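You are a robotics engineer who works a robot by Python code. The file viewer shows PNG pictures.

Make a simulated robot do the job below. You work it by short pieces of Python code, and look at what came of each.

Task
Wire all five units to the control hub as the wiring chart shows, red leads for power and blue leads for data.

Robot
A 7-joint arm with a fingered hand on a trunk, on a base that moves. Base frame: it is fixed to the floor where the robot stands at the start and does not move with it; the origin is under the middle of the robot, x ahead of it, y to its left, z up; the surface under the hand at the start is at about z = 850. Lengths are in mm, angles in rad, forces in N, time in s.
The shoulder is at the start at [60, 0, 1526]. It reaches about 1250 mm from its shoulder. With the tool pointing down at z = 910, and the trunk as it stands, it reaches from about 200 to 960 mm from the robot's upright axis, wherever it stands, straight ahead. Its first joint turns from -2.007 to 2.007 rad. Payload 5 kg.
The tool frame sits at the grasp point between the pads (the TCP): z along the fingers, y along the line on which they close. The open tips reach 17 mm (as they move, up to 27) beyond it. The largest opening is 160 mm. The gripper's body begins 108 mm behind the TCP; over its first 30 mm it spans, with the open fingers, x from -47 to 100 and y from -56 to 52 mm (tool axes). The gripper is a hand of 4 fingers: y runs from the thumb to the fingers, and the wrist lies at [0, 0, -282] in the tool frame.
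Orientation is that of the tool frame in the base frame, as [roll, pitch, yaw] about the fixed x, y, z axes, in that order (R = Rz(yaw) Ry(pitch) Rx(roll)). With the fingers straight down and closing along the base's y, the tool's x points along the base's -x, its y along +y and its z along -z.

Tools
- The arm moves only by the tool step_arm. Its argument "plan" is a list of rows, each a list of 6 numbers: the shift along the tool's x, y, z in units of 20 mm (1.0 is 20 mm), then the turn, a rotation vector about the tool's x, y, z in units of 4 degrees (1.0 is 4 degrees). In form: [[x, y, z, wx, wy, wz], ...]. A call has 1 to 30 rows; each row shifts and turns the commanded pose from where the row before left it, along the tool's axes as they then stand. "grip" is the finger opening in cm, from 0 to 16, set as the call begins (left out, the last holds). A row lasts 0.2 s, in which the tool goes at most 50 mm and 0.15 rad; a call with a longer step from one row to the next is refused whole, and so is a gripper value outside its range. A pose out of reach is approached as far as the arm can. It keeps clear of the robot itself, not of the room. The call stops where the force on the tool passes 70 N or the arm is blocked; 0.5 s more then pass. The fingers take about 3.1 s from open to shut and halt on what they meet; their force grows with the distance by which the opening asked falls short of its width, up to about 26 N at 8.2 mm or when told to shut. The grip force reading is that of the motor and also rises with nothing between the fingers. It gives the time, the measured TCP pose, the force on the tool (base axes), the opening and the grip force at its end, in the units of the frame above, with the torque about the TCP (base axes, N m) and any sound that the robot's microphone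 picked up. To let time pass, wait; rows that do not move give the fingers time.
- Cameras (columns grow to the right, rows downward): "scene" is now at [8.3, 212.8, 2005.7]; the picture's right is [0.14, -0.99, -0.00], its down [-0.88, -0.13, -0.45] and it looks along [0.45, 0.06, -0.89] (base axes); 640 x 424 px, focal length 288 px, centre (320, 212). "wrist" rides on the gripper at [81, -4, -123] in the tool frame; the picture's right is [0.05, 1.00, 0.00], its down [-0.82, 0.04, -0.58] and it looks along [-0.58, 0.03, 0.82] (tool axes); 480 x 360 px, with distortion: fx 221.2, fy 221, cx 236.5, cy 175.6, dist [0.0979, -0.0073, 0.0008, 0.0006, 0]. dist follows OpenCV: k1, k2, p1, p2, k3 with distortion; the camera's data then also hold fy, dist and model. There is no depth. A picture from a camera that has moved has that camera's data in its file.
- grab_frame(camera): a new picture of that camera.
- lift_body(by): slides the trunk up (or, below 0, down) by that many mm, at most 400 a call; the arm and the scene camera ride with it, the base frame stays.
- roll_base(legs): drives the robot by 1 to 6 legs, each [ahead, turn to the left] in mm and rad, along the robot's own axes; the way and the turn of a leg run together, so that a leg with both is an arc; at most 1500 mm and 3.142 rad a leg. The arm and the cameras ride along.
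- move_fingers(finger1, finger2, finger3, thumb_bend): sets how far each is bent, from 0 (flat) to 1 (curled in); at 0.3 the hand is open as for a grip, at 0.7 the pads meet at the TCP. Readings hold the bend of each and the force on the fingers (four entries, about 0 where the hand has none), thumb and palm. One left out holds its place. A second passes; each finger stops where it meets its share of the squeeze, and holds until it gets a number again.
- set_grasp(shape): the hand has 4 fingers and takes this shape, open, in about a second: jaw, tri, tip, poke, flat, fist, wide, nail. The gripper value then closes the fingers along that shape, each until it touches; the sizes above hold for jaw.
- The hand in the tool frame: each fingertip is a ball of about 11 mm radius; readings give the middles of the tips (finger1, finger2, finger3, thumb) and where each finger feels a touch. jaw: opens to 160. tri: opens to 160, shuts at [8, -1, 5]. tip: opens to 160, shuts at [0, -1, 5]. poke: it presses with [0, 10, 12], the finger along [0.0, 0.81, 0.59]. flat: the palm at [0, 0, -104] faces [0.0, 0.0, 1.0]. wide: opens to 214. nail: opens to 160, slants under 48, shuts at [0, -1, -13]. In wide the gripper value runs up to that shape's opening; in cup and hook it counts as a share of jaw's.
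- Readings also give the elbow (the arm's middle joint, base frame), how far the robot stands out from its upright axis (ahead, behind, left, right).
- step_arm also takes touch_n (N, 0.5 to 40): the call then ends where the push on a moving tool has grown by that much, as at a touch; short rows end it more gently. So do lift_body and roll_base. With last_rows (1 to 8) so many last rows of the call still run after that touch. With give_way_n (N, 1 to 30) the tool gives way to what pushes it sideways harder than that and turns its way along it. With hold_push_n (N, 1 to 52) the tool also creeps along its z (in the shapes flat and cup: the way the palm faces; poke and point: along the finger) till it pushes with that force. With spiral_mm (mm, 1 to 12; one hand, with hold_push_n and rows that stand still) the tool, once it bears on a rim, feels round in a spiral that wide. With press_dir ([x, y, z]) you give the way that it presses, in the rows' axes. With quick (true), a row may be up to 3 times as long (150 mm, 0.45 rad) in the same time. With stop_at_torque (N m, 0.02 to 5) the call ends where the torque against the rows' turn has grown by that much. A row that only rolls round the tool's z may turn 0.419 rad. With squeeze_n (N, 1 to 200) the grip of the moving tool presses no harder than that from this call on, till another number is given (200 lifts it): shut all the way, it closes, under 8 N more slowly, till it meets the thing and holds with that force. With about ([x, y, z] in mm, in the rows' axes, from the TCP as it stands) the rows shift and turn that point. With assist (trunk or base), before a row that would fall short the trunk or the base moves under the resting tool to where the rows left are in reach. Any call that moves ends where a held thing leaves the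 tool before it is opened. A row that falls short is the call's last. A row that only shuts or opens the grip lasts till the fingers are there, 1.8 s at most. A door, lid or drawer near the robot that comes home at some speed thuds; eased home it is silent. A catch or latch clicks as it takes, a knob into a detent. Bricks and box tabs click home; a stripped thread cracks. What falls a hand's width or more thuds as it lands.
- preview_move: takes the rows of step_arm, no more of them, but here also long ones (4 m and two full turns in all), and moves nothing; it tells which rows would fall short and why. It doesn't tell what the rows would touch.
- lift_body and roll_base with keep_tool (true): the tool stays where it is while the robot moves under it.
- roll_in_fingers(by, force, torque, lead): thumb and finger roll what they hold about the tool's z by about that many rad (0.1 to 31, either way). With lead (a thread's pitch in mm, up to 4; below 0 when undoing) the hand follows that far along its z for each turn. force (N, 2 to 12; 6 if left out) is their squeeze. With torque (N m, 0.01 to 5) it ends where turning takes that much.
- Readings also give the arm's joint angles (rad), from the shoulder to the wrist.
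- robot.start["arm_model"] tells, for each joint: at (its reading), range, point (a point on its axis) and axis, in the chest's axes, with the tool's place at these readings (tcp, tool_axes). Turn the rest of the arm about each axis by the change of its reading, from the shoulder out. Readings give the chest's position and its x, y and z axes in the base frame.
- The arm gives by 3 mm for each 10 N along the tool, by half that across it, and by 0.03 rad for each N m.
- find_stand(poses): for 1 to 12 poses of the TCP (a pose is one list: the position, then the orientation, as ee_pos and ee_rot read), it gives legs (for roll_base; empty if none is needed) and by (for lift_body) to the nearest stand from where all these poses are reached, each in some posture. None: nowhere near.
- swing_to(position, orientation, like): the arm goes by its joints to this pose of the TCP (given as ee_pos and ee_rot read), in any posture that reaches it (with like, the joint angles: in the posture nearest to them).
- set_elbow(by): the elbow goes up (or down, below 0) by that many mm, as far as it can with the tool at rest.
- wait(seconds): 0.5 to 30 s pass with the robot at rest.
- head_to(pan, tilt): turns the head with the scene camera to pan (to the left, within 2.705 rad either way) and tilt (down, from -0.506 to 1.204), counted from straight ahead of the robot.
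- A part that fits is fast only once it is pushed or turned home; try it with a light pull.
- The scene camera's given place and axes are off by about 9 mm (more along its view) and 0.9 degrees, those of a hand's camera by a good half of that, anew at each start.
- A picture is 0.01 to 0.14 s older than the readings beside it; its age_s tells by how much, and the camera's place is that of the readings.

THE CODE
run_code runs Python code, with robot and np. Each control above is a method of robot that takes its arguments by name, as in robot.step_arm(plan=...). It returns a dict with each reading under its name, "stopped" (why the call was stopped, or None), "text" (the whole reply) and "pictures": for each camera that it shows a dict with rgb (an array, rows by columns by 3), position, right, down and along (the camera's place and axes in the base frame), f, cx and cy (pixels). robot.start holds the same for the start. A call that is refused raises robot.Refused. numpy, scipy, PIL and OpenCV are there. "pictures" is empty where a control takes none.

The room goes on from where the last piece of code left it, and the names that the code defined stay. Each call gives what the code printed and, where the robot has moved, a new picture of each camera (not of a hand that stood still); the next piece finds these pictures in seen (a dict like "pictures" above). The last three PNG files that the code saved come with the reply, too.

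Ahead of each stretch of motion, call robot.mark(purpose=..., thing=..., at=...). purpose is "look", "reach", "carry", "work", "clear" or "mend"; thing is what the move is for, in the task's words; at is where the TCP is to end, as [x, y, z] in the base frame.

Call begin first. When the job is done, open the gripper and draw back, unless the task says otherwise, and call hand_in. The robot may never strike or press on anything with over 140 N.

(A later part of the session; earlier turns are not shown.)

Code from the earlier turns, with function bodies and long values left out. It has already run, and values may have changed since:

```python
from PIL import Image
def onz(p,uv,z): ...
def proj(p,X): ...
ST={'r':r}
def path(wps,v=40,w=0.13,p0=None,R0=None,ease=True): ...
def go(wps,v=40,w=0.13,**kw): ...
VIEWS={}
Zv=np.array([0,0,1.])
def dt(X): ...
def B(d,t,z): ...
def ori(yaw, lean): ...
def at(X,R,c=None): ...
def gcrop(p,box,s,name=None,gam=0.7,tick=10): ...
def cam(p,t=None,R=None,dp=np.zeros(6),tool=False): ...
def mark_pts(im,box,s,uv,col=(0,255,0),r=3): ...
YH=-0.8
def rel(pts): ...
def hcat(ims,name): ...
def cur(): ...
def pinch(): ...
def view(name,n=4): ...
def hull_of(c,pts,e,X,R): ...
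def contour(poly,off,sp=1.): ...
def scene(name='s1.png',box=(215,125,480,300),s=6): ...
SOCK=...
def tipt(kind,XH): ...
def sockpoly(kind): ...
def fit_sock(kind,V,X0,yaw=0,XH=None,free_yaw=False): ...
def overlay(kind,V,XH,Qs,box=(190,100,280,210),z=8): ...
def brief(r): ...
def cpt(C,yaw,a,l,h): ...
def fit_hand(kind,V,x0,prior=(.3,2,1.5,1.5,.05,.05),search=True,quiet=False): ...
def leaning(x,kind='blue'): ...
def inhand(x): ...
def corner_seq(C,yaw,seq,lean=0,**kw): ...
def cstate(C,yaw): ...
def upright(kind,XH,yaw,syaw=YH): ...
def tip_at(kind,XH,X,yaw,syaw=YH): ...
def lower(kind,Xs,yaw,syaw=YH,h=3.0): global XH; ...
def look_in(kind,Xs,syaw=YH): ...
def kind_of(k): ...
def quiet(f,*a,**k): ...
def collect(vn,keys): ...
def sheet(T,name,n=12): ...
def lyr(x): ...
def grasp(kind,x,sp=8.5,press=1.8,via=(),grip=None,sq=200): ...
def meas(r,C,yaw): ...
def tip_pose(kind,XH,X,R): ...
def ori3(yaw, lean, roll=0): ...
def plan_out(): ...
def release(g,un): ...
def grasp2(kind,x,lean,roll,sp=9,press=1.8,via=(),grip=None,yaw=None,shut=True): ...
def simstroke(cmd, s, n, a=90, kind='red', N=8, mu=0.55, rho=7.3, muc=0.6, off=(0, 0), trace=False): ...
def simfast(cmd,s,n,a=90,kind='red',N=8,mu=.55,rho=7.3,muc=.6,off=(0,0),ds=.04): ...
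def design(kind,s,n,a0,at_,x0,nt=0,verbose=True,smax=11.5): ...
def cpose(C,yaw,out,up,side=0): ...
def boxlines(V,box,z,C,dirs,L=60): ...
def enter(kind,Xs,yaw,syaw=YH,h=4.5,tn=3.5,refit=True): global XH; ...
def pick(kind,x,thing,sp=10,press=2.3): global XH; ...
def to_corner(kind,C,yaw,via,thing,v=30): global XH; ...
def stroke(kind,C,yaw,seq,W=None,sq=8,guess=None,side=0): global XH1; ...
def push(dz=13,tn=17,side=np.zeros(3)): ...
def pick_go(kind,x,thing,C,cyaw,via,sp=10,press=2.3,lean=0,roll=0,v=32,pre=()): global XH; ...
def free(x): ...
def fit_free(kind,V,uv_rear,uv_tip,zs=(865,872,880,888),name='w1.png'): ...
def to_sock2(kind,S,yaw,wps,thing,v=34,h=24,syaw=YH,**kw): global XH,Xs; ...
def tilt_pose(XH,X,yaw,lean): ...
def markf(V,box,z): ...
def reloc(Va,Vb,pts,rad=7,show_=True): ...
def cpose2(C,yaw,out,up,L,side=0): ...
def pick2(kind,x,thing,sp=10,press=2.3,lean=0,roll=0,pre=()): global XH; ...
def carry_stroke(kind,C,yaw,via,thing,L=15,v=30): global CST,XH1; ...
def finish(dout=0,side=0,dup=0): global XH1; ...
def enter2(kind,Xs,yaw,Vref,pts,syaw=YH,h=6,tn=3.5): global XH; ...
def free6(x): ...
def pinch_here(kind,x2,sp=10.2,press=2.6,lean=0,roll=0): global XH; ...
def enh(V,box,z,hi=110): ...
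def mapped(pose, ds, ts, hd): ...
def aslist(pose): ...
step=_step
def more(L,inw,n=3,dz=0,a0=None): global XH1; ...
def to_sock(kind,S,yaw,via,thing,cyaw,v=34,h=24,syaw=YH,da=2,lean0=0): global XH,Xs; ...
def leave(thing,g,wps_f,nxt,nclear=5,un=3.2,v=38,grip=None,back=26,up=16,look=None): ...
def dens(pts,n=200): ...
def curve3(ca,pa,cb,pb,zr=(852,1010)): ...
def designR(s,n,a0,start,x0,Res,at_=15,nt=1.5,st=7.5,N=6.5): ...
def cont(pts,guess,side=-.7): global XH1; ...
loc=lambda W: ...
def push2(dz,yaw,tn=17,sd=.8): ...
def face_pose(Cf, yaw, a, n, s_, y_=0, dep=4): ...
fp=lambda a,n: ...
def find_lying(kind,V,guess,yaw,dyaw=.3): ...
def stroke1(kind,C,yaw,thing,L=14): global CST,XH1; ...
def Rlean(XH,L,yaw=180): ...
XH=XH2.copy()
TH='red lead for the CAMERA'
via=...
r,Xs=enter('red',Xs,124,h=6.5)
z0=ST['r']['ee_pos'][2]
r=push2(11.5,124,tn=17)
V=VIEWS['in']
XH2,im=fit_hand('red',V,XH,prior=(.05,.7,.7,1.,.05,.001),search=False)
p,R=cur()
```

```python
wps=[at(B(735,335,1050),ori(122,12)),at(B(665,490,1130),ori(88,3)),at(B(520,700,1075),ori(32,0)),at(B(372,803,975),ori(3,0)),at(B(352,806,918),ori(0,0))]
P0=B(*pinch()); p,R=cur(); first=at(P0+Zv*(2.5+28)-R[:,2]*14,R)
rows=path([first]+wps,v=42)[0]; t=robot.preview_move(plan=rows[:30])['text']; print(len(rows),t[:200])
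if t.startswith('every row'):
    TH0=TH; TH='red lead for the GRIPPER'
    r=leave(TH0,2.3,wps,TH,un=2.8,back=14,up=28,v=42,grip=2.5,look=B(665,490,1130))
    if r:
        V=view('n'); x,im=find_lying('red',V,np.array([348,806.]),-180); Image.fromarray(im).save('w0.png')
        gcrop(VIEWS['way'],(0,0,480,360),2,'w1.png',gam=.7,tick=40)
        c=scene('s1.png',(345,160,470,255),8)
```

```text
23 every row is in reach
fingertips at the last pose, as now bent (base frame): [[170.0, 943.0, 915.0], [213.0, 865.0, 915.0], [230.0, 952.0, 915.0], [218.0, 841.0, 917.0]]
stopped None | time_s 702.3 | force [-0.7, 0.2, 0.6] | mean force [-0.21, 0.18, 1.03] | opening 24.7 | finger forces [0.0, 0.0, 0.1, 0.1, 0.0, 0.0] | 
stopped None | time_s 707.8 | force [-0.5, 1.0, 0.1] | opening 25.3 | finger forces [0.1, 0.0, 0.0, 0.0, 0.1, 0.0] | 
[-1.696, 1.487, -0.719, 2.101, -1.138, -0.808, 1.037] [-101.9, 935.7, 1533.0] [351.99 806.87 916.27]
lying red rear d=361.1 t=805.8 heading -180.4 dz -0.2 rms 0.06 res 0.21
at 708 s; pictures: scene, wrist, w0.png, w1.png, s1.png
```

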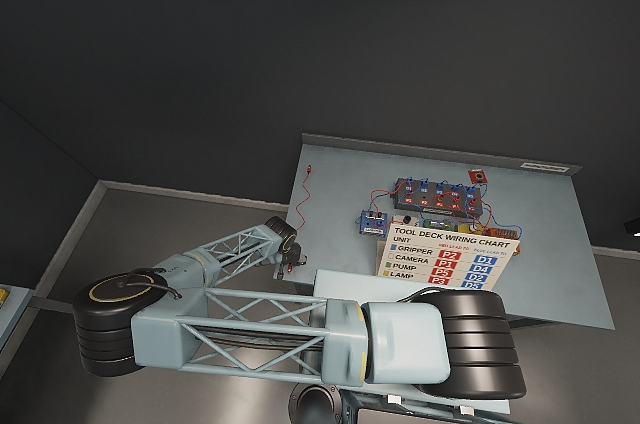

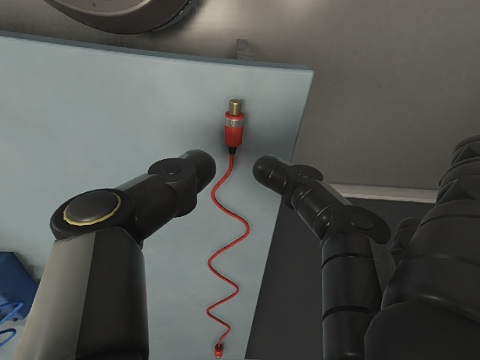

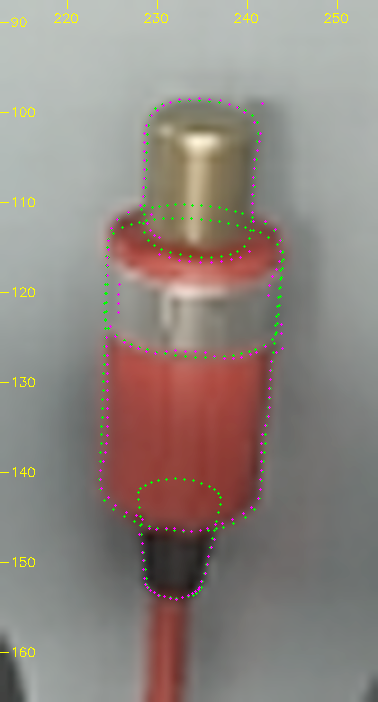

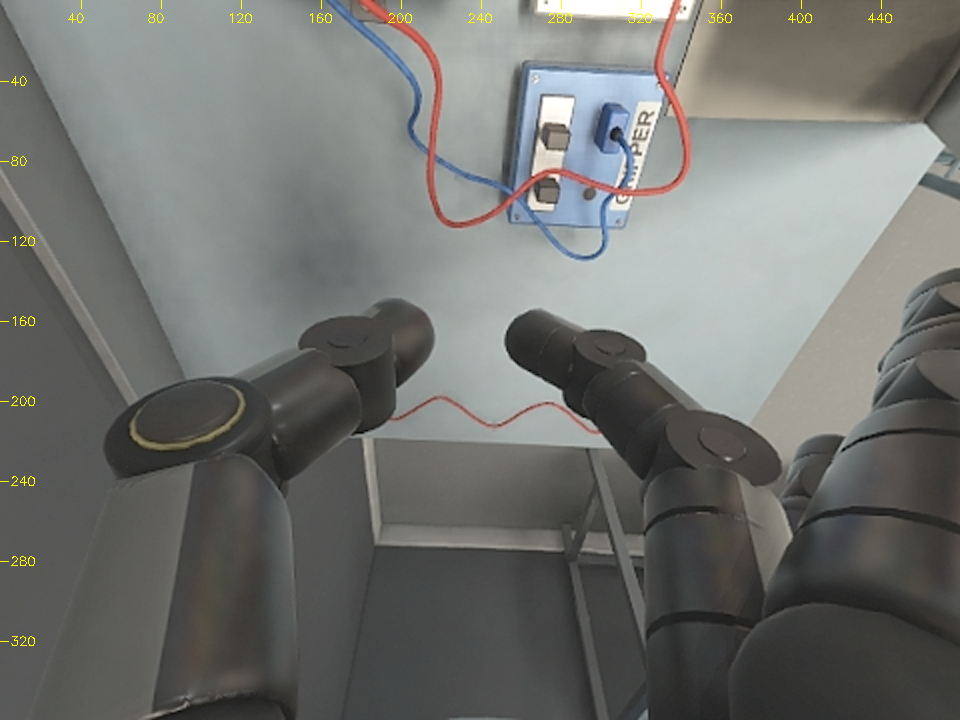

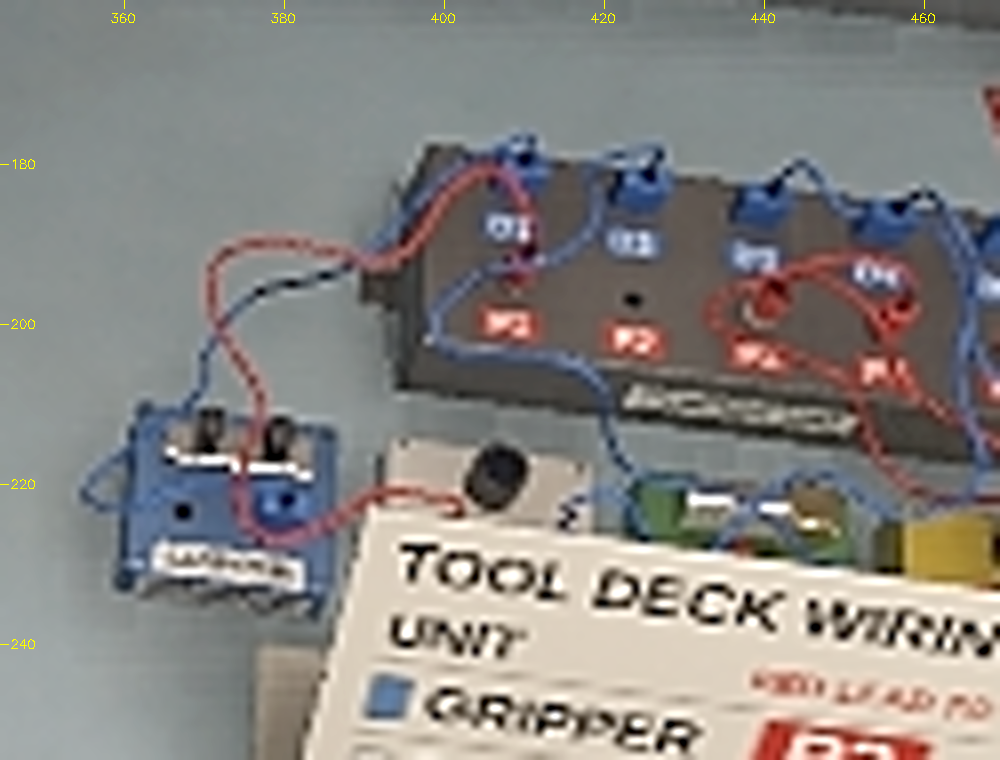

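```python
cw=cam(VIEWS['way']); cs=c
pr=np.array([(410,186),(406,180.5),(401,183),(396,190),(392,192.5),(380,189.8),(373,190.5),(370.8,196),(373,202.5),(377,210),(375.5,217),(374.5,223),(377,227),(382,226.5),(388,223),(394,221),(401,222)],float)
print('red'); curve3(cw,[(205,15),(218,45),(215,90),(226,111),(250,103),(268,87),(282,86),(300,93),(322,96),(340,88),(343,70),(331,40),(335,10)],cs,pr,zr=(880,1060))
pb=np.array([(390,192.5),(378,195.5),(372,200),(369.5,207),(367,211),(361,216),(356,218.5),(354.7,221.5),(358,223),(365,225),(372,226.5),(378,225),(380,222)],float)
print('blue'); curve3(cw,[(209,55),(210,75),(235,88),(258,98),(270,111),(282,124),(293,129),(302,122),(303,103),(312,88),(315,78)],cs,pb,zr=(860,1020))
```

```text
red
(205, 15) [([705.0, 412.0, 941.0], np.float64(0.6)), ([705.0, 411.0, 946.0], np.float64(0.4)), ([704.0, 411.0, 951.0], np.float64(0.2)), ([704.0, 411.0, 956.0], np.float64(0.1)), ([703.0, 410.0, 960.0], np.float64(0.1)), ([703.0, 410.0, 965.0], np.float64(0.1)), ([702.0, 410.0, 969.0], np.float64(0.2)), ([702.0, 410.0, 973.0], np.float64(0.3)), ([701.0, 409.0, 978.0], np.float64(0.3)), ([701.0, 409.0, 982.0], np.float64(0.3)), ([701.0, 409.0, 986.0], np.float64(0.2)), ([700.0, 408.0, 991.0], np.float64(0.2)), ([700.0, 408.0, 995.0], np.float64(0.1)), ([699.0, 408.0, 1000.0], np.float64(0.0)), ([699.0, 408.0, 1004.0], np.float64(0.0)), ([698.0, 407.0, 1009.0], np.float64(0.1)), ([698.0, 407.0, 1013.0], np.float64(0.1)), ([697.0, 407.0, 1017.0], np.float64(0.1)), ([697.0, 407.0, 1021.0], np.float64(0.1)), ([697.0, 406.0, 1025.0], np.float64(0.1)), ([696.0, 406.0, 1028.0], np.float64(0.1)), ([696.0, 406.0, 1032.0], np.float64(0.1)), ([695.0, 406.0, 1036.0], np.float64(0.3)), ([695.0, 405.0, 1040.0], np.float64(0.5))]
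(218, 45) [([690.0, 435.0, 962.0], np.float64(0.1))]
(215, 90) [([699.0, 504.0, 895.0], np.float64(0.1)), ([694.0, 483.0, 962.0], np.float64(0.2)), ([694.0, 482.0, 965.0], np.float64(0.2))]
(226, 111) [([680.0, 510.0, 959.0], np.float64(0.1)), ([679.0, 509.0, 962.0], np.float64(0.2)), ([679.0, 502.0, 979.0], np.float64(0.2)), ([679.0, 501.0, 981.0], np.float64(0.1))]
(250, 103) [([647.0, 502.0, 946.0], np.float64(0.0)), ([654.0, 473.0, 1027.0], np.float64(0.2))]
(268, 87) [([624.0, 483.0, 936.0], np.float64(0.2)), ([640.0, 453.0, 1041.0], np.float64(0.1))]
(282, 86) [([605.0, 481.0, 938.0], np.float64(0.2)), ([606.0, 480.0, 941.0], np.float64(0.1)), ([631.0, 447.0, 1055.0], np.float64(0.2)), ([631.0, 447.0, 1057.0], np.float64(0.2))]
(300, 93) [([583.0, 485.0, 951.0], np.float64(0.0)), ([584.0, 484.0, 954.0], np.float64(0.2))]
(322, 96) [([552.0, 489.0, 948.0], np.float64(0.1)), ([553.0, 488.0, 950.0], np.float64(0.2))]
(340, 88) [([531.0, 479.0, 945.0], np.float64(0.1))]
(343, 70) [([536.0, 458.0, 946.0], np.float64(0.1))]
(331, 40) [([559.0, 428.0, 941.0], np.float64(0.3)), ([560.0, 428.0, 944.0], np.float64(0.1))]
(335, 10) [([567.0, 402.0, 948.0], np.float64(0.2))]
blue
(209, 55) [([704.0, 452.0, 923.0], np.float64(0.1)), ([704.0, 452.0, 925.0], np.float64(0.1))]
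(210, 75) [([709.0, 491.0, 864.0], np.float64(0.8)), ([709.0, 490.0, 867.0], np.float64(0.7)), ([708.0, 489.0, 870.0], np.float64(0.7)), ([708.0, 489.0, 873.0], np.float64(0.8)), ([708.0, 488.0, 876.0], np.float64(0.8)), ([707.0, 486.0, 883.0], np.float64(0.9))]
(235, 88) [([668.0, 501.0, 888.0], np.float64(0.1)), ([668.0, 500.0, 891.0], np.float64(0.2)), ([669.0, 479.0, 961.0], np.float64(0.2)), ([669.0, 479.0, 963.0], np.float64(0.0)), ([669.0, 478.0, 965.0], np.float64(0.1))]
(258, 98) [([627.0, 523.0, 863.0], np.float64(0.2)), ([627.0, 523.0, 865.0], np.float64(0.2)), ([627.0, 522.0, 868.0], np.float64(0.3)), ([628.0, 521.0, 870.0], np.float64(0.3)), ([628.0, 520.0, 872.0], np.float64(0.3)), ([628.0, 519.0, 875.0], np.float64(0.3)), ([629.0, 519.0, 877.0], np.float64(0.4)), ([629.0, 518.0, 879.0], np.float64(0.4)), ([629.0, 517.0, 882.0], np.float64(0.3)), ([629.0, 516.0, 884.0], np.float64(0.3)), ([630.0, 516.0, 886.0], np.float64(0.3)), ([630.0, 514.0, 891.0], np.float64(0.2)), ([630.0, 513.0, 893.0], np.float64(0.2)), ([631.0, 512.0, 895.0], np.float64(0.1)), ([631.0, 511.0, 898.0], np.float64(0.1)), ([631.0, 511.0, 900.0], np.float64(0.0)), ([632.0, 510.0, 902.0], np.float64(0.1)), ([632.0, 508.0, 907.0], np.float64(0.3)), ([645.0, 471.0, 1017.0], np.float64(0.1))]
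(270, 111) [([604.0, 542.0, 871.0], np.float64(0.2)), ([605.0, 541.0, 874.0], np.float64(0.1)), ([605.0, 540.0, 876.0], np.float64(0.2)), ([605.0, 539.0, 878.0], np.float64(0.3)), ([611.0, 527.0, 910.0], np.float64(1.1)), ([611.0, 526.0, 912.0], np.float64(1.1)), ([612.0, 525.0, 914.0], np.float64(1.1)), ([617.0, 514.0, 943.0], np.float64(0.2)), ([617.0, 513.0, 945.0], np.float64(0.1)), ([618.0, 512.0, 947.0], np.float64(0.1))]
(282, 124) [([580.0, 563.0, 877.0], np.float64(0.1)), ([580.0, 562.0, 879.0], np.float64(0.1)), ([586.0, 552.0, 901.0], np.float64(0.1)), ([597.0, 531.0, 946.0], np.float64(1.9)), ([605.0, 515.0, 980.0], np.float64(0.1)), ([606.0, 515.0, 982.0], np.float64(0.1))]
(293, 129) [([564.0, 562.0, 897.0], np.float64(0.1)), ([575.0, 544.0, 933.0], np.float64(0.2)), ([576.0, 544.0, 935.0], np.float64(0.1)), ([577.0, 542.0, 938.0], np.float64(0.1)), ([577.0, 541.0, 940.0], np.float64(0.2)), ([578.0, 540.0, 942.0], np.float64(0.3)), ([583.0, 532.0, 959.0], np.float64(0.8)), ([585.0, 530.0, 964.0], np.float64(0.8)), ([591.0, 520.0, 983.0], np.float64(0.2)), ([591.0, 519.0, 985.0], np.float64(0.1))]
(302, 122) [([555.0, 544.0, 906.0], np.float64(0.1))]
(303, 103) [([557.0, 518.0, 894.0], np.float64(0.1))]
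(312, 88) [([551.0, 493.0, 899.0], np.float64(0.1))]
(315, 78) [([553.0, 478.0, 905.0], np.float64(0.1)), ([554.0, 477.0, 907.0], np.float64(0.2)), ([563.0, 470.0, 935.0], np.float64(1.6))]
at 708 s; pictures: none, as the robot has not moved
```

```python
G1b=B(535.6,540.6,887)-ori(-25,0)[:,1]*1.4
r=pick2('red',x,TH,sp=10.8,press=2.6)
if r: r=carry_stroke('red',G1b,-25,[at(B(415,680,945),ori(-9,5)),at(B(500,572,955),ori(-22,12))],TH,L=14)
```

```text
at [350.36 806.11 870.6 ] [-0.8, 0.3, 0.3]
lying red rear d=360.6 t=805.5 heading -180.5 dz 0.1 rms 0.07 res 0.21
corr [-0.54 -0.19  0.  ]
bench at [350.44 806.45 864.41] [None, None, None, [-2.4, -27.5, 18.9]] True
stopped None | time_s 712.1 | force [1.3, -1.6, 5.9] | mean force [0.4, -1.97, 6.9] | opening 12.0 | finger forces [0.1, 17.8, 0.0, 0.0, 21.6, 0.0] | touch [None, [-0.6, 7.1, 7.8], None, [-0.7, -10.3, 10.0]] | 
held 90.29477750997984 [10.08  5.29 -0.85] [-0.27  0.  ]
stopped None | time_s 715.4 | force [0.1, 0.4, 0.4] | opening 11.6 | finger forces [0.0, 3.9, 0.0, 0.0, 3.7, 0.1] | touch [None, [0.4, 7.1, 9.3], None, [-0.3, -9.1, 8.7]] | 
[[30.4, 116.2, -7.4], [0.1, 15.5, 6.4], [-29.8, 115.9, -7.9], [-0.1, -19.1, 3.5]]
at 715 s; pictures: scene, wrist, w0.png
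```

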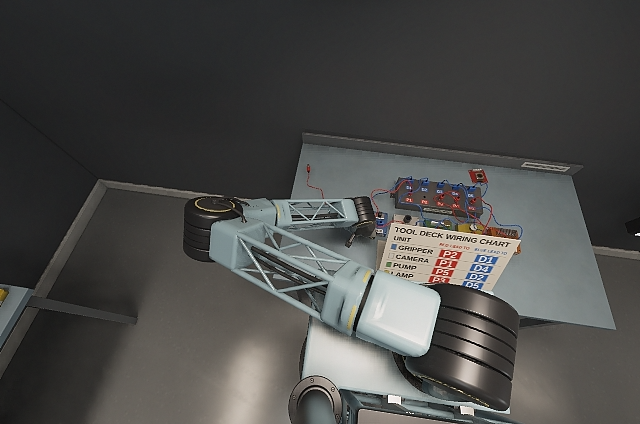

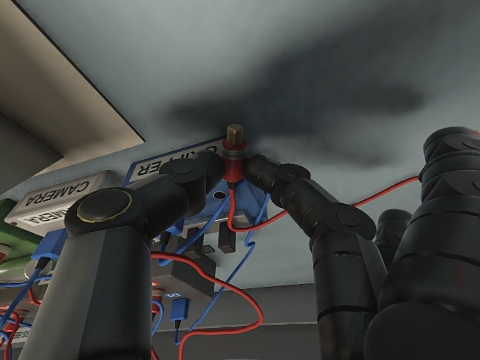

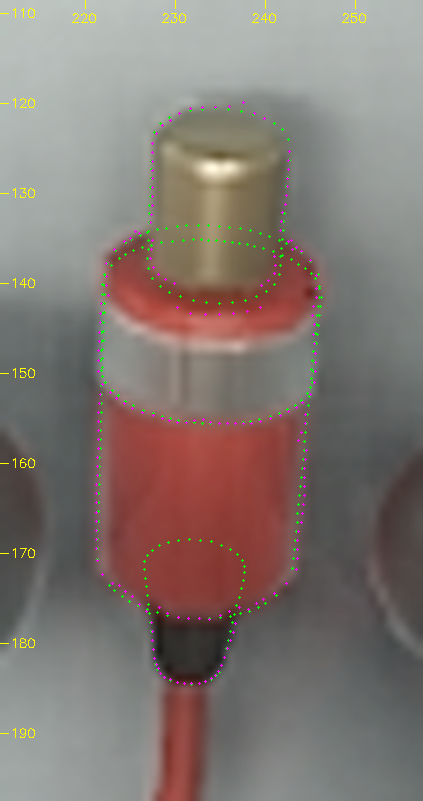

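```python
V=view('c0',3); XHc,im=fit_hand('red',V,XH,prior=(.15,1.5,1.5,1.5,.08,.001),search=False)
p,R=cur(); print(R.T@(B(535.6,540.6,887)-p))
hcat([im,gcrop(V,(195,105,285,215),7)],'w1.png')
```

```text
in hand a=89.6 s=10.0 n=6.7 y=-1.1 yaw=0.2 roll=0.0 (sd a 0.8, res 0.16)
[-2.88  1.07 21.44]
at 715 s; pictures: w1.png
```

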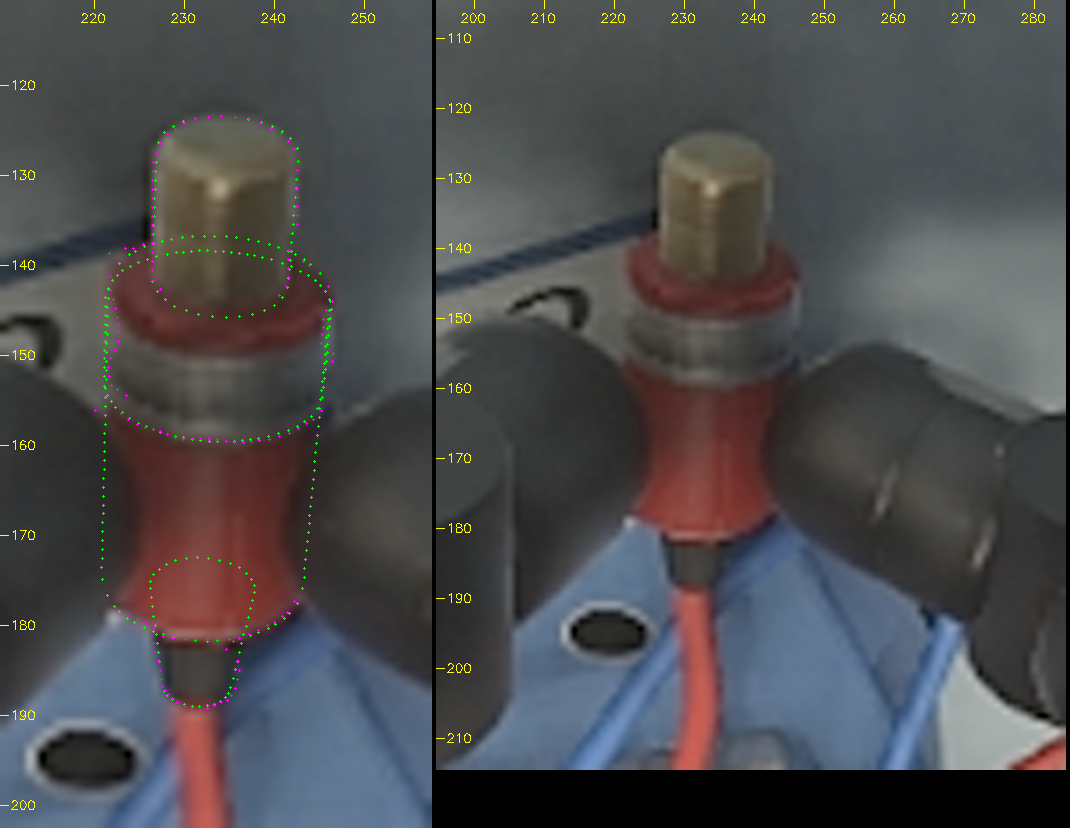

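```python
XH[3]=-1.1; G1b=B(535.6,540.6,887)-ori(-25,0)[:,1]*1.3
r=stroke1('red',G1b,-25,TH)
p,R=cur(); print(R.T@(B(535.6,540.6,887)-p), R.T@(B(535.6,540.6,887)-np.array(r['ee_pos'])))
```

```text
stopped None | time_s 716.8 | force [-0.8, 1.5, 2.4] | opening 11.3 | finger forces [0.1, 6.0, 0.0, 0.1, 5.6, 0.1] | touch [None, [0.5, 5.5, 5.0], None, [-1.3, -9.7, 5.0]] | 
[-0.4, 11.2, 3.8] [0.0, -17.0, 2.9] [-1.182, 1.674, -0.812, 2.126, -0.929, -0.932, 0.817]
in hand a=62.8 s=10.2 n=3.8 y=-1.6 yaw=0.5 roll=-0.0 (sd a 0.9, res 0.19)
[-9.48  0.23 10.49] [-8.97  0.14 12.26]
at 717 s; pictures: scene, wrist, w1.png
```

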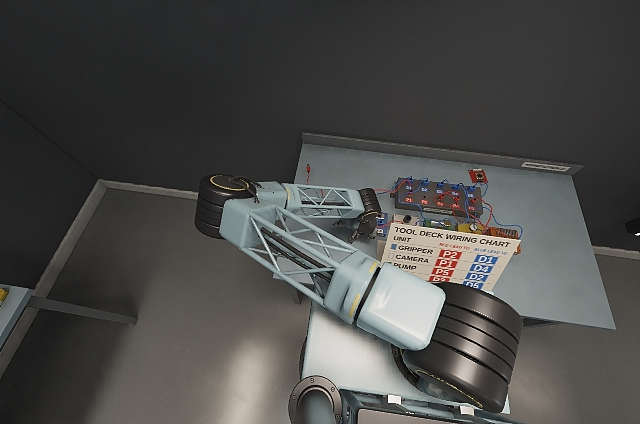

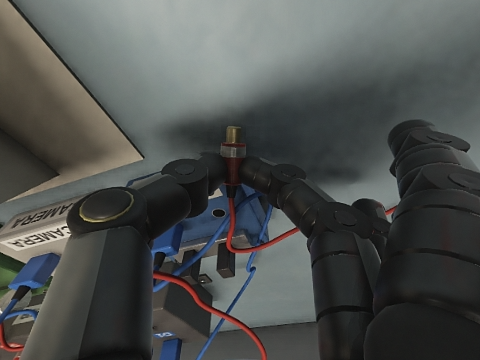

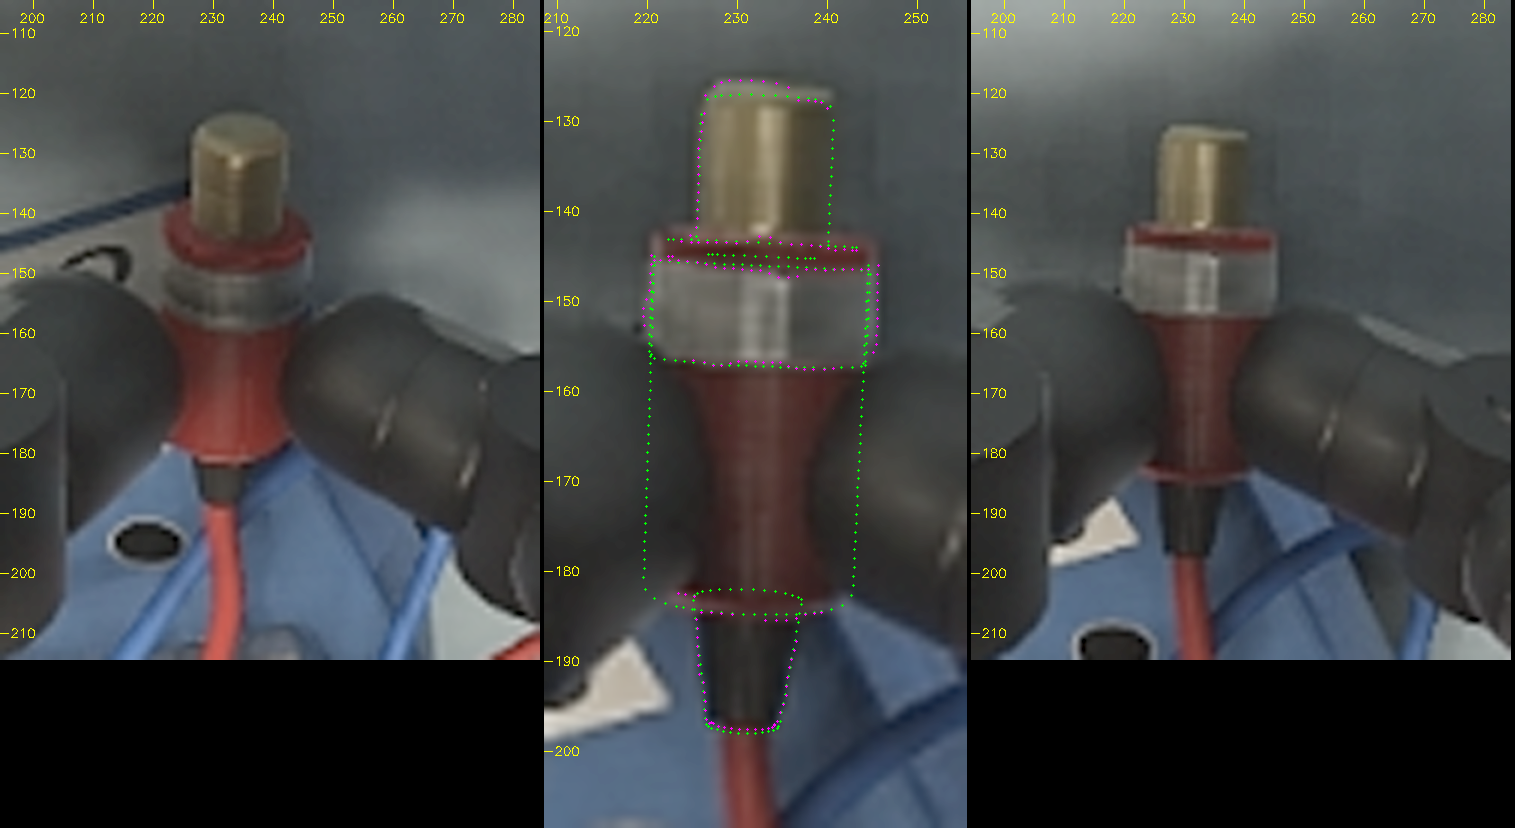

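```python
r=finish(dout=-.4,side=.1)
```

```text
stopped None | time_s 718.0 | force [-3.0, 1.5, 2.6] | opening 9.9 | finger forces [0.0, 5.9, 0.0, 0.1, 5.8, 0.0] | touch [None, [-0.2, 7.5, 4.7], None, [1.2, -10.1, 2.7]] | 
measured P out 8.0 up -2.3 side 0.3
[-0.3, 11.9, 4.7] [0.0, -17.0, 2.9]
in hand a=23.6 s=7.0 n=-1.2 y=-1.2 yaw=3.4 roll=0.0 (sd a 1.4, res 0.15)
at 718 s; pictures: scene, wrist, w1.png
```

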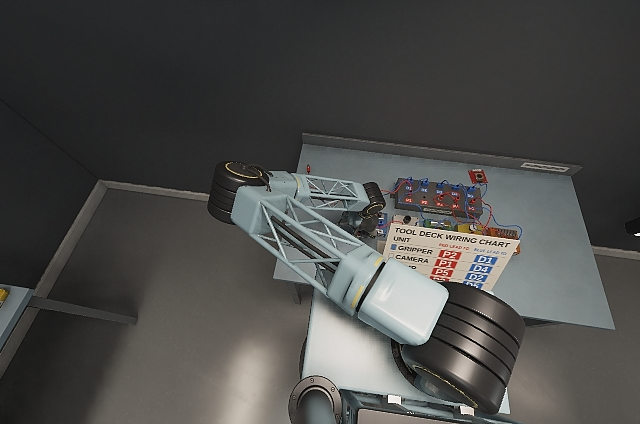

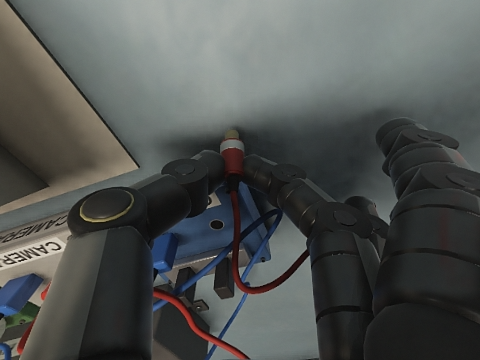

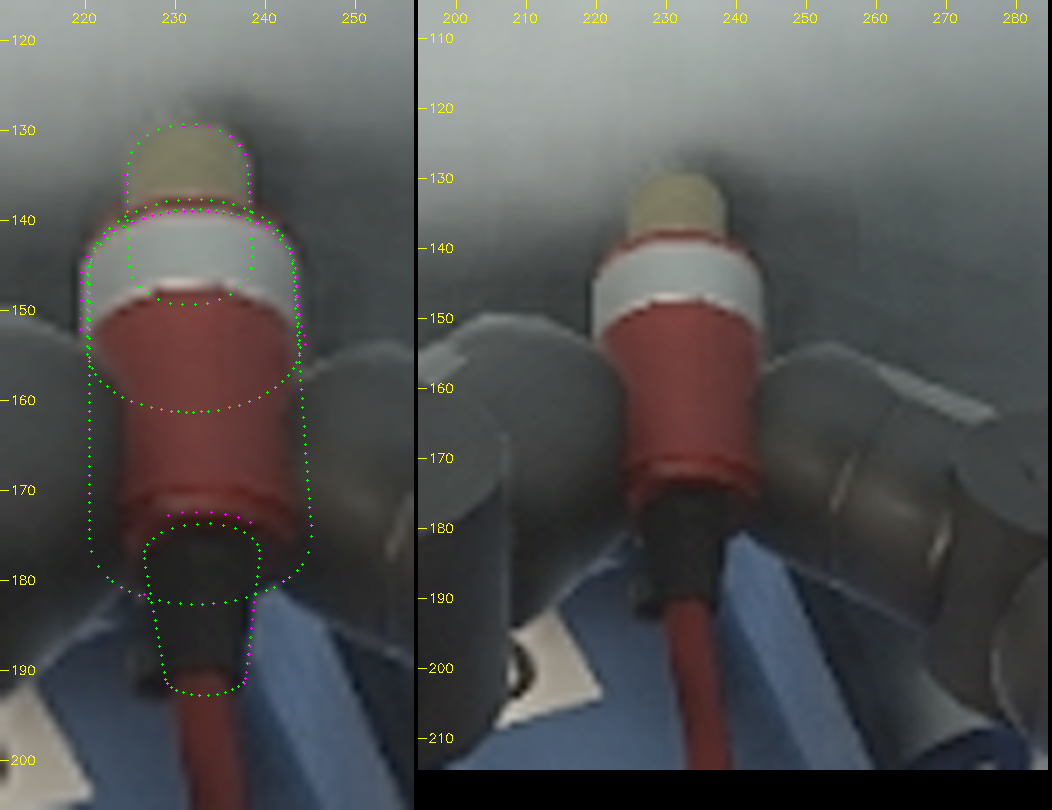

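```python
via=[at(B(528,547,940),ori(-30,14)),at(B(550,528,958),ori(-37,24))]
r=to_sock('red',SOCK['GP'],-40,via,TH+', to its power socket',-25,v=22,da=3)
```

```text
stopped None | time_s 719.9 | force [-0.4, 0.3, 0.3] | opening 9.2 | finger forces [0.0, 21.5, 0.0, 0.0, 21.4, 0.0] | touch [None, [-0.1, 7.3, 5.8], None, [0.5, -9.1, 2.9]] | 
[[30.2, 95.6, 3.9], [0.1, 11.2, 4.6], [-30.0, 93.7, 4.3], [-0.7, -15.1, 2.8]] [-1.323, 1.686, -0.838, 2.197, -0.66, -0.689, 1.004] [91.4, 934.8, 1435.6]
in hand a=27.7 s=8.4 n=-2.0 y=-0.7 yaw=4.0 roll=0.0 (sd a 1.1, res 0.14)
socket [570.43 510.46 887.  ] off map [-1.17 -0.84] yaw -0.8 grow -0.66 n 56 score 2.8
at 720 s; pictures: scene, wrist, w1.png
```

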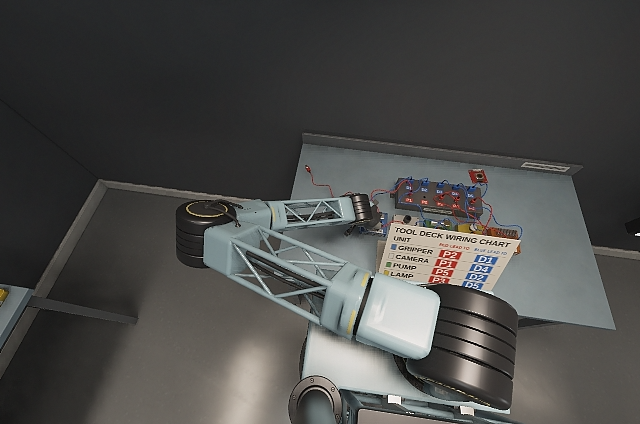

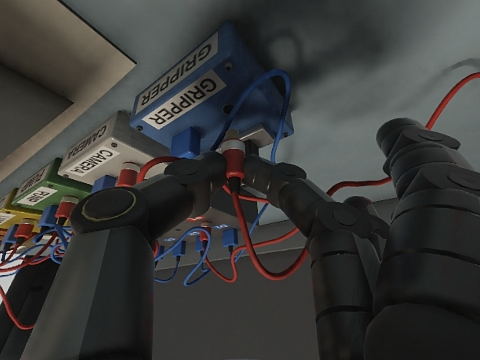

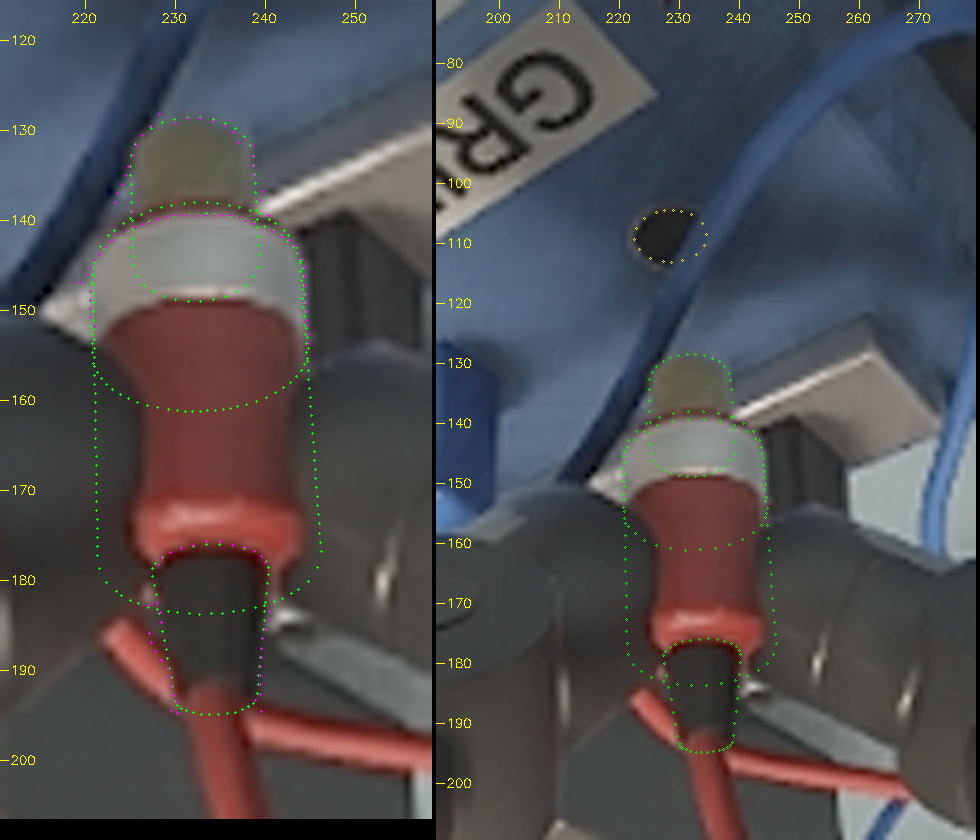

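```python
hcat([gcrop(VIEWS['c2'],(150,190,295,315),5,gam=.6),gcrop(VIEWS['h'],(195,60,300,185),5,gam=.6)],'w1.png')
```

```text
at 720 s; pictures: w1.png
```

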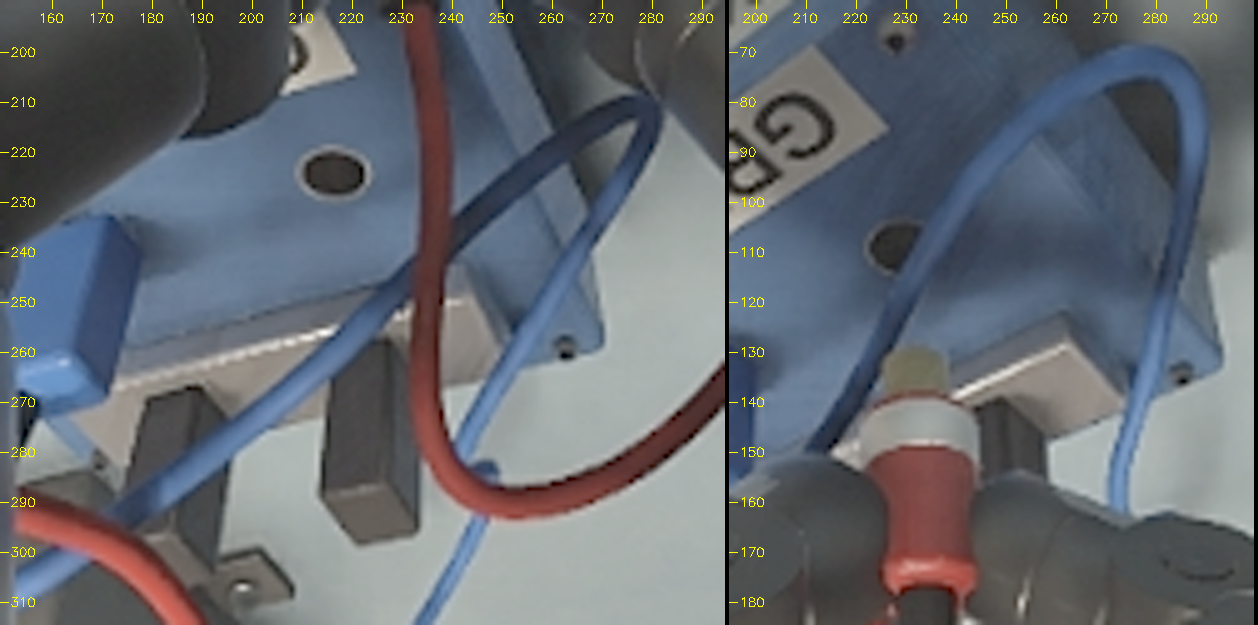

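```python
c2=cam(VIEWS['c2']); ch=cam(VIEWS['h'])
pb=np.array([(153,306),(180,289),(200,274.5),(218,258),(232,243),(248,228),(262,217),(275,211),(280,213),(275,224),(262,245),(250,264),(243,279)],float)
curve3(ch,[(213,149),(220,136),(227,123),(234,110),(243,96),(255,82),(268,73),(280,72),(287,80)],c2,pb,zr=(880,960))
print(dt(onz(c2,np.array([216.5,224.3]),887)), dt(onz(ch,np.array([228.3,108.9]),887)), dt(onz(cw,np.array([294.6,96.7]),887)))
```

```text
(213, 149) [([540.0, 523.0, 948.0], np.float64(0.4))]
(220, 136) [([535.0, 532.0, 947.0], np.float64(0.3))]
(227, 123) [([531.0, 539.0, 945.0], np.float64(0.2))]
(234, 110) [([528.0, 546.0, 943.0], np.float64(0.5))]
(243, 96) [([526.0, 553.0, 941.0], np.float64(0.3))]
(255, 82) [([527.0, 559.0, 936.0], np.float64(0.3)), ([513.0, 566.0, 955.0], np.float64(0.6))]
(268, 73) [([530.0, 564.0, 931.0], np.float64(0.2)), ([521.0, 567.0, 943.0], np.float64(0.4))]
(280, 72) [([544.0, 565.0, 917.0], np.float64(1.9)), ([541.0, 566.0, 921.0], np.float64(1.5)), ([538.0, 566.0, 924.0], np.float64(1.4))]
(287, 80) [([557.0, 563.0, 909.0], np.float64(0.2))]
[570.64 511.37 887.  ] [570.19 510.33 887.  ] [571.14 510.68 887.  ]
at 720 s; pictures: none, as the robot has not moved
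```

```python
Xs=B(570.35,510.45,887)
robot.mark(purpose='work',thing=TH+': plug into its power socket',at=[float(v) for v in tip_at('red',XH,Xs-Zv*10,-40)[0]])
r=go([tip_at('red',XH,Xs+Zv*6.5,-40)],v=12); brief(r)
V=view('in0'); XH,im=fit_hand('red',V,XH,prior=(.05,.7,.7,1.,.05,.001),search=False)
X2,_,Q=fit_sock('red',V,Xs,YH,XH); p,R=cur(); print('tip-socket',dt(p+R@tipt('red',XH)[0]-Xs), dt(np.array(r['ee_pos'])-p))
hcat([overlay('red',V,XH,Q,(205,105,265,175),9),gcrop(V,(205,105,265,175),9,gam=.55)],'w1.png')
```

```text
stopped None | time_s 721.0 | force [0.2, 0.3, 0.1] | opening 9.2 | finger forces [0.0, 21.7, 0.1, 0.1, 21.8, 0.0] | touch [None, [0.3, 6.4, 5.4], None, [-0.2, -9.4, 2.6]] | 
in hand a=27.3 s=8.5 n=-2.0 y=-0.7 yaw=4.2 roll=0.0 (sd a 0.9, res 0.08)
socket [573.97 514.2  887.  ] off map [3.62 3.75] yaw -0.8 grow 0.43 n 41 score 2.4
tip-socket [ 0.03 -0.12  6.82] [-0.09 -0.01  0.48]
at 721 s; pictures: scene, wrist, w1.png
```

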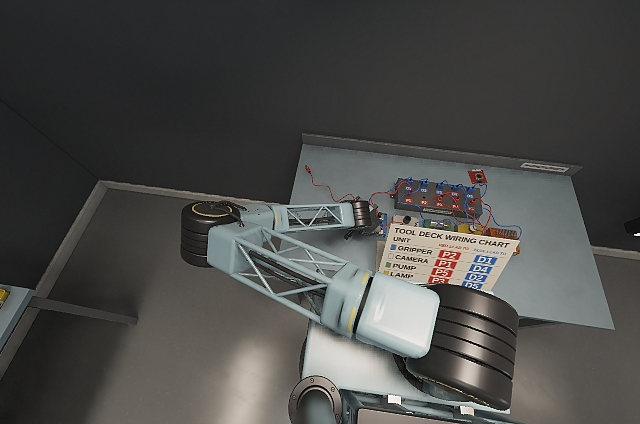

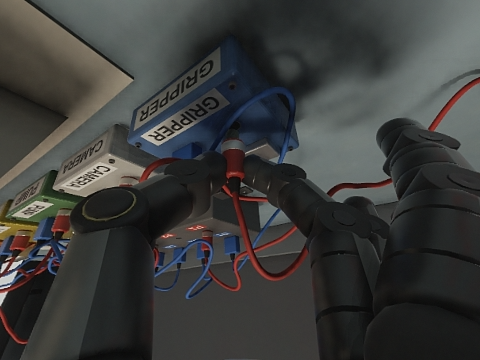

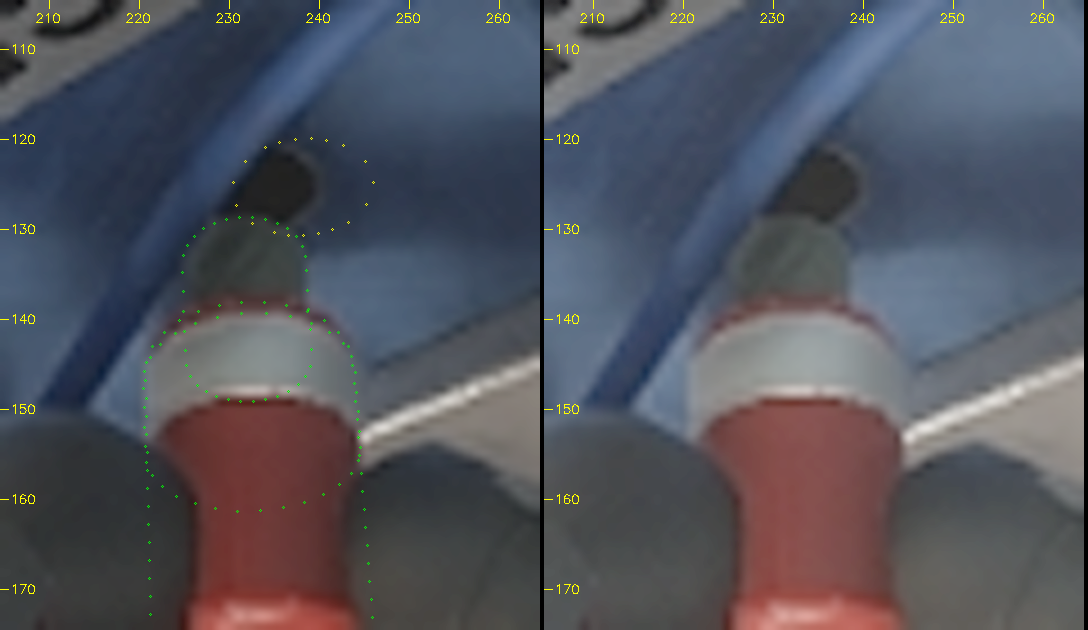

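```python
V=view('in0',6); c_=cam(V); box=(218,112,250,140); im=gcrop(V,box,24,gam=.5)
Q=contour(*hull_of(c_,sockpoly('red'),0,Xs,np.eye(3)),1.)[0]; mark_pts(im,box,24,Q,col=(255,255,0),r=1)
V0=VIEWS['h']; box0=(212,95,244,123); im0=gcrop(V0,box0,24,gam=.5); Q0=contour(*hull_of(cam(V0),sockpoly('red'),0,Xs,np.eye(3)),1.)[0]; mark_pts(im0,box0,24,Q0,col=(255,255,0),r=1)
hcat([im,im0],'w1.png'); print(proj(c_,Xs),proj(cam(V0),Xs))
```

```text
[231.33 125.11] [228.54 108.95]
at 721 s; pictures: w1.png
```

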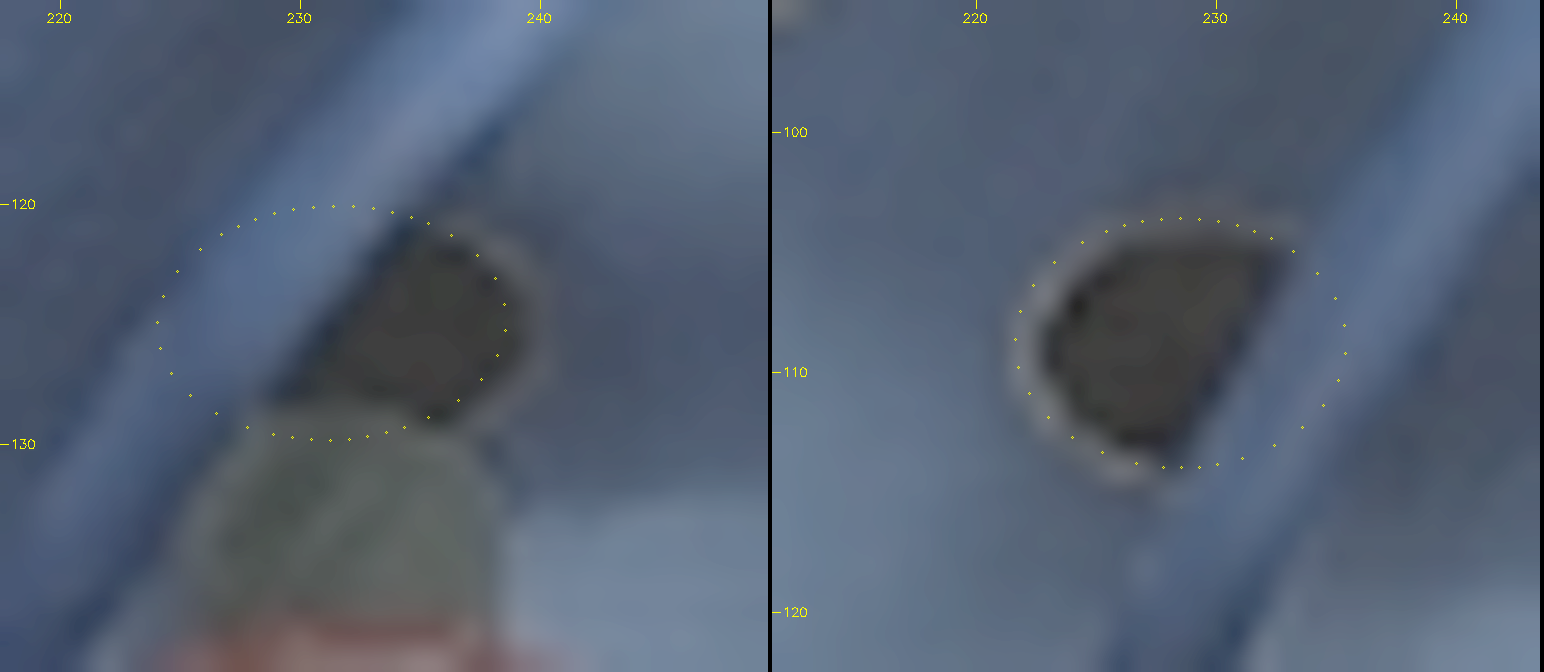

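```python
Xs=B(571.0,510.78,887); p,R=cur(); d0=Xs+Zv*2-(p+R@tipt('red',XH)[0]); print(dt(d0))
r=step(rel([d0,d0-Zv*2.2,d0-Zv*4.4,d0-Zv*6.6]),touch_n=3.5); brief(r)
V=view('in'); XH2,im=fit_hand('red',V,XH,prior=(.08,.7,.7,1.,.05,.001),search=False); p,R=cur(); print('tip-socket',dt(p+R@tipt('red',XH2)[0]-Xs),dt(np.array(r['ee_pos'])-p))
Q=contour(*hull_of(cam(V),sockpoly('red'),0,Xs,np.eye(3)),1.)[0]
hcat([overlay('red',V,XH2,Q,(205,105,265,175),9),gcrop(V,(205,105,265,175),9,gam=.55)],'w1.png')
```

```text
[ 0.62  0.45 -4.82]
stopped stopped in row 4: the force on the tool changed by as much as was asked; the commanded pose now lies on the row's line, as far along as the tool got | time_s 722.6 | force [0.0, 0.7, 0.4] | opening 9.2 | finger forces [0.1, 22.4, 0.0, 0.0, 22.0, 0.0] | touch [None, [0.4, 7.5, 5.0], None, [-0.4, -9.2, 2.1]] | 
in hand a=28.9 s=8.5 n=-2.1 y=-0.7 yaw=4.0 roll=0.0 (sd a 1.0, res 0.11)
tip-socket [ 0.07  0.86 -3.13] [0.42 0.09 0.02]
at 723 s; pictures: scene, wrist, w1.png
```

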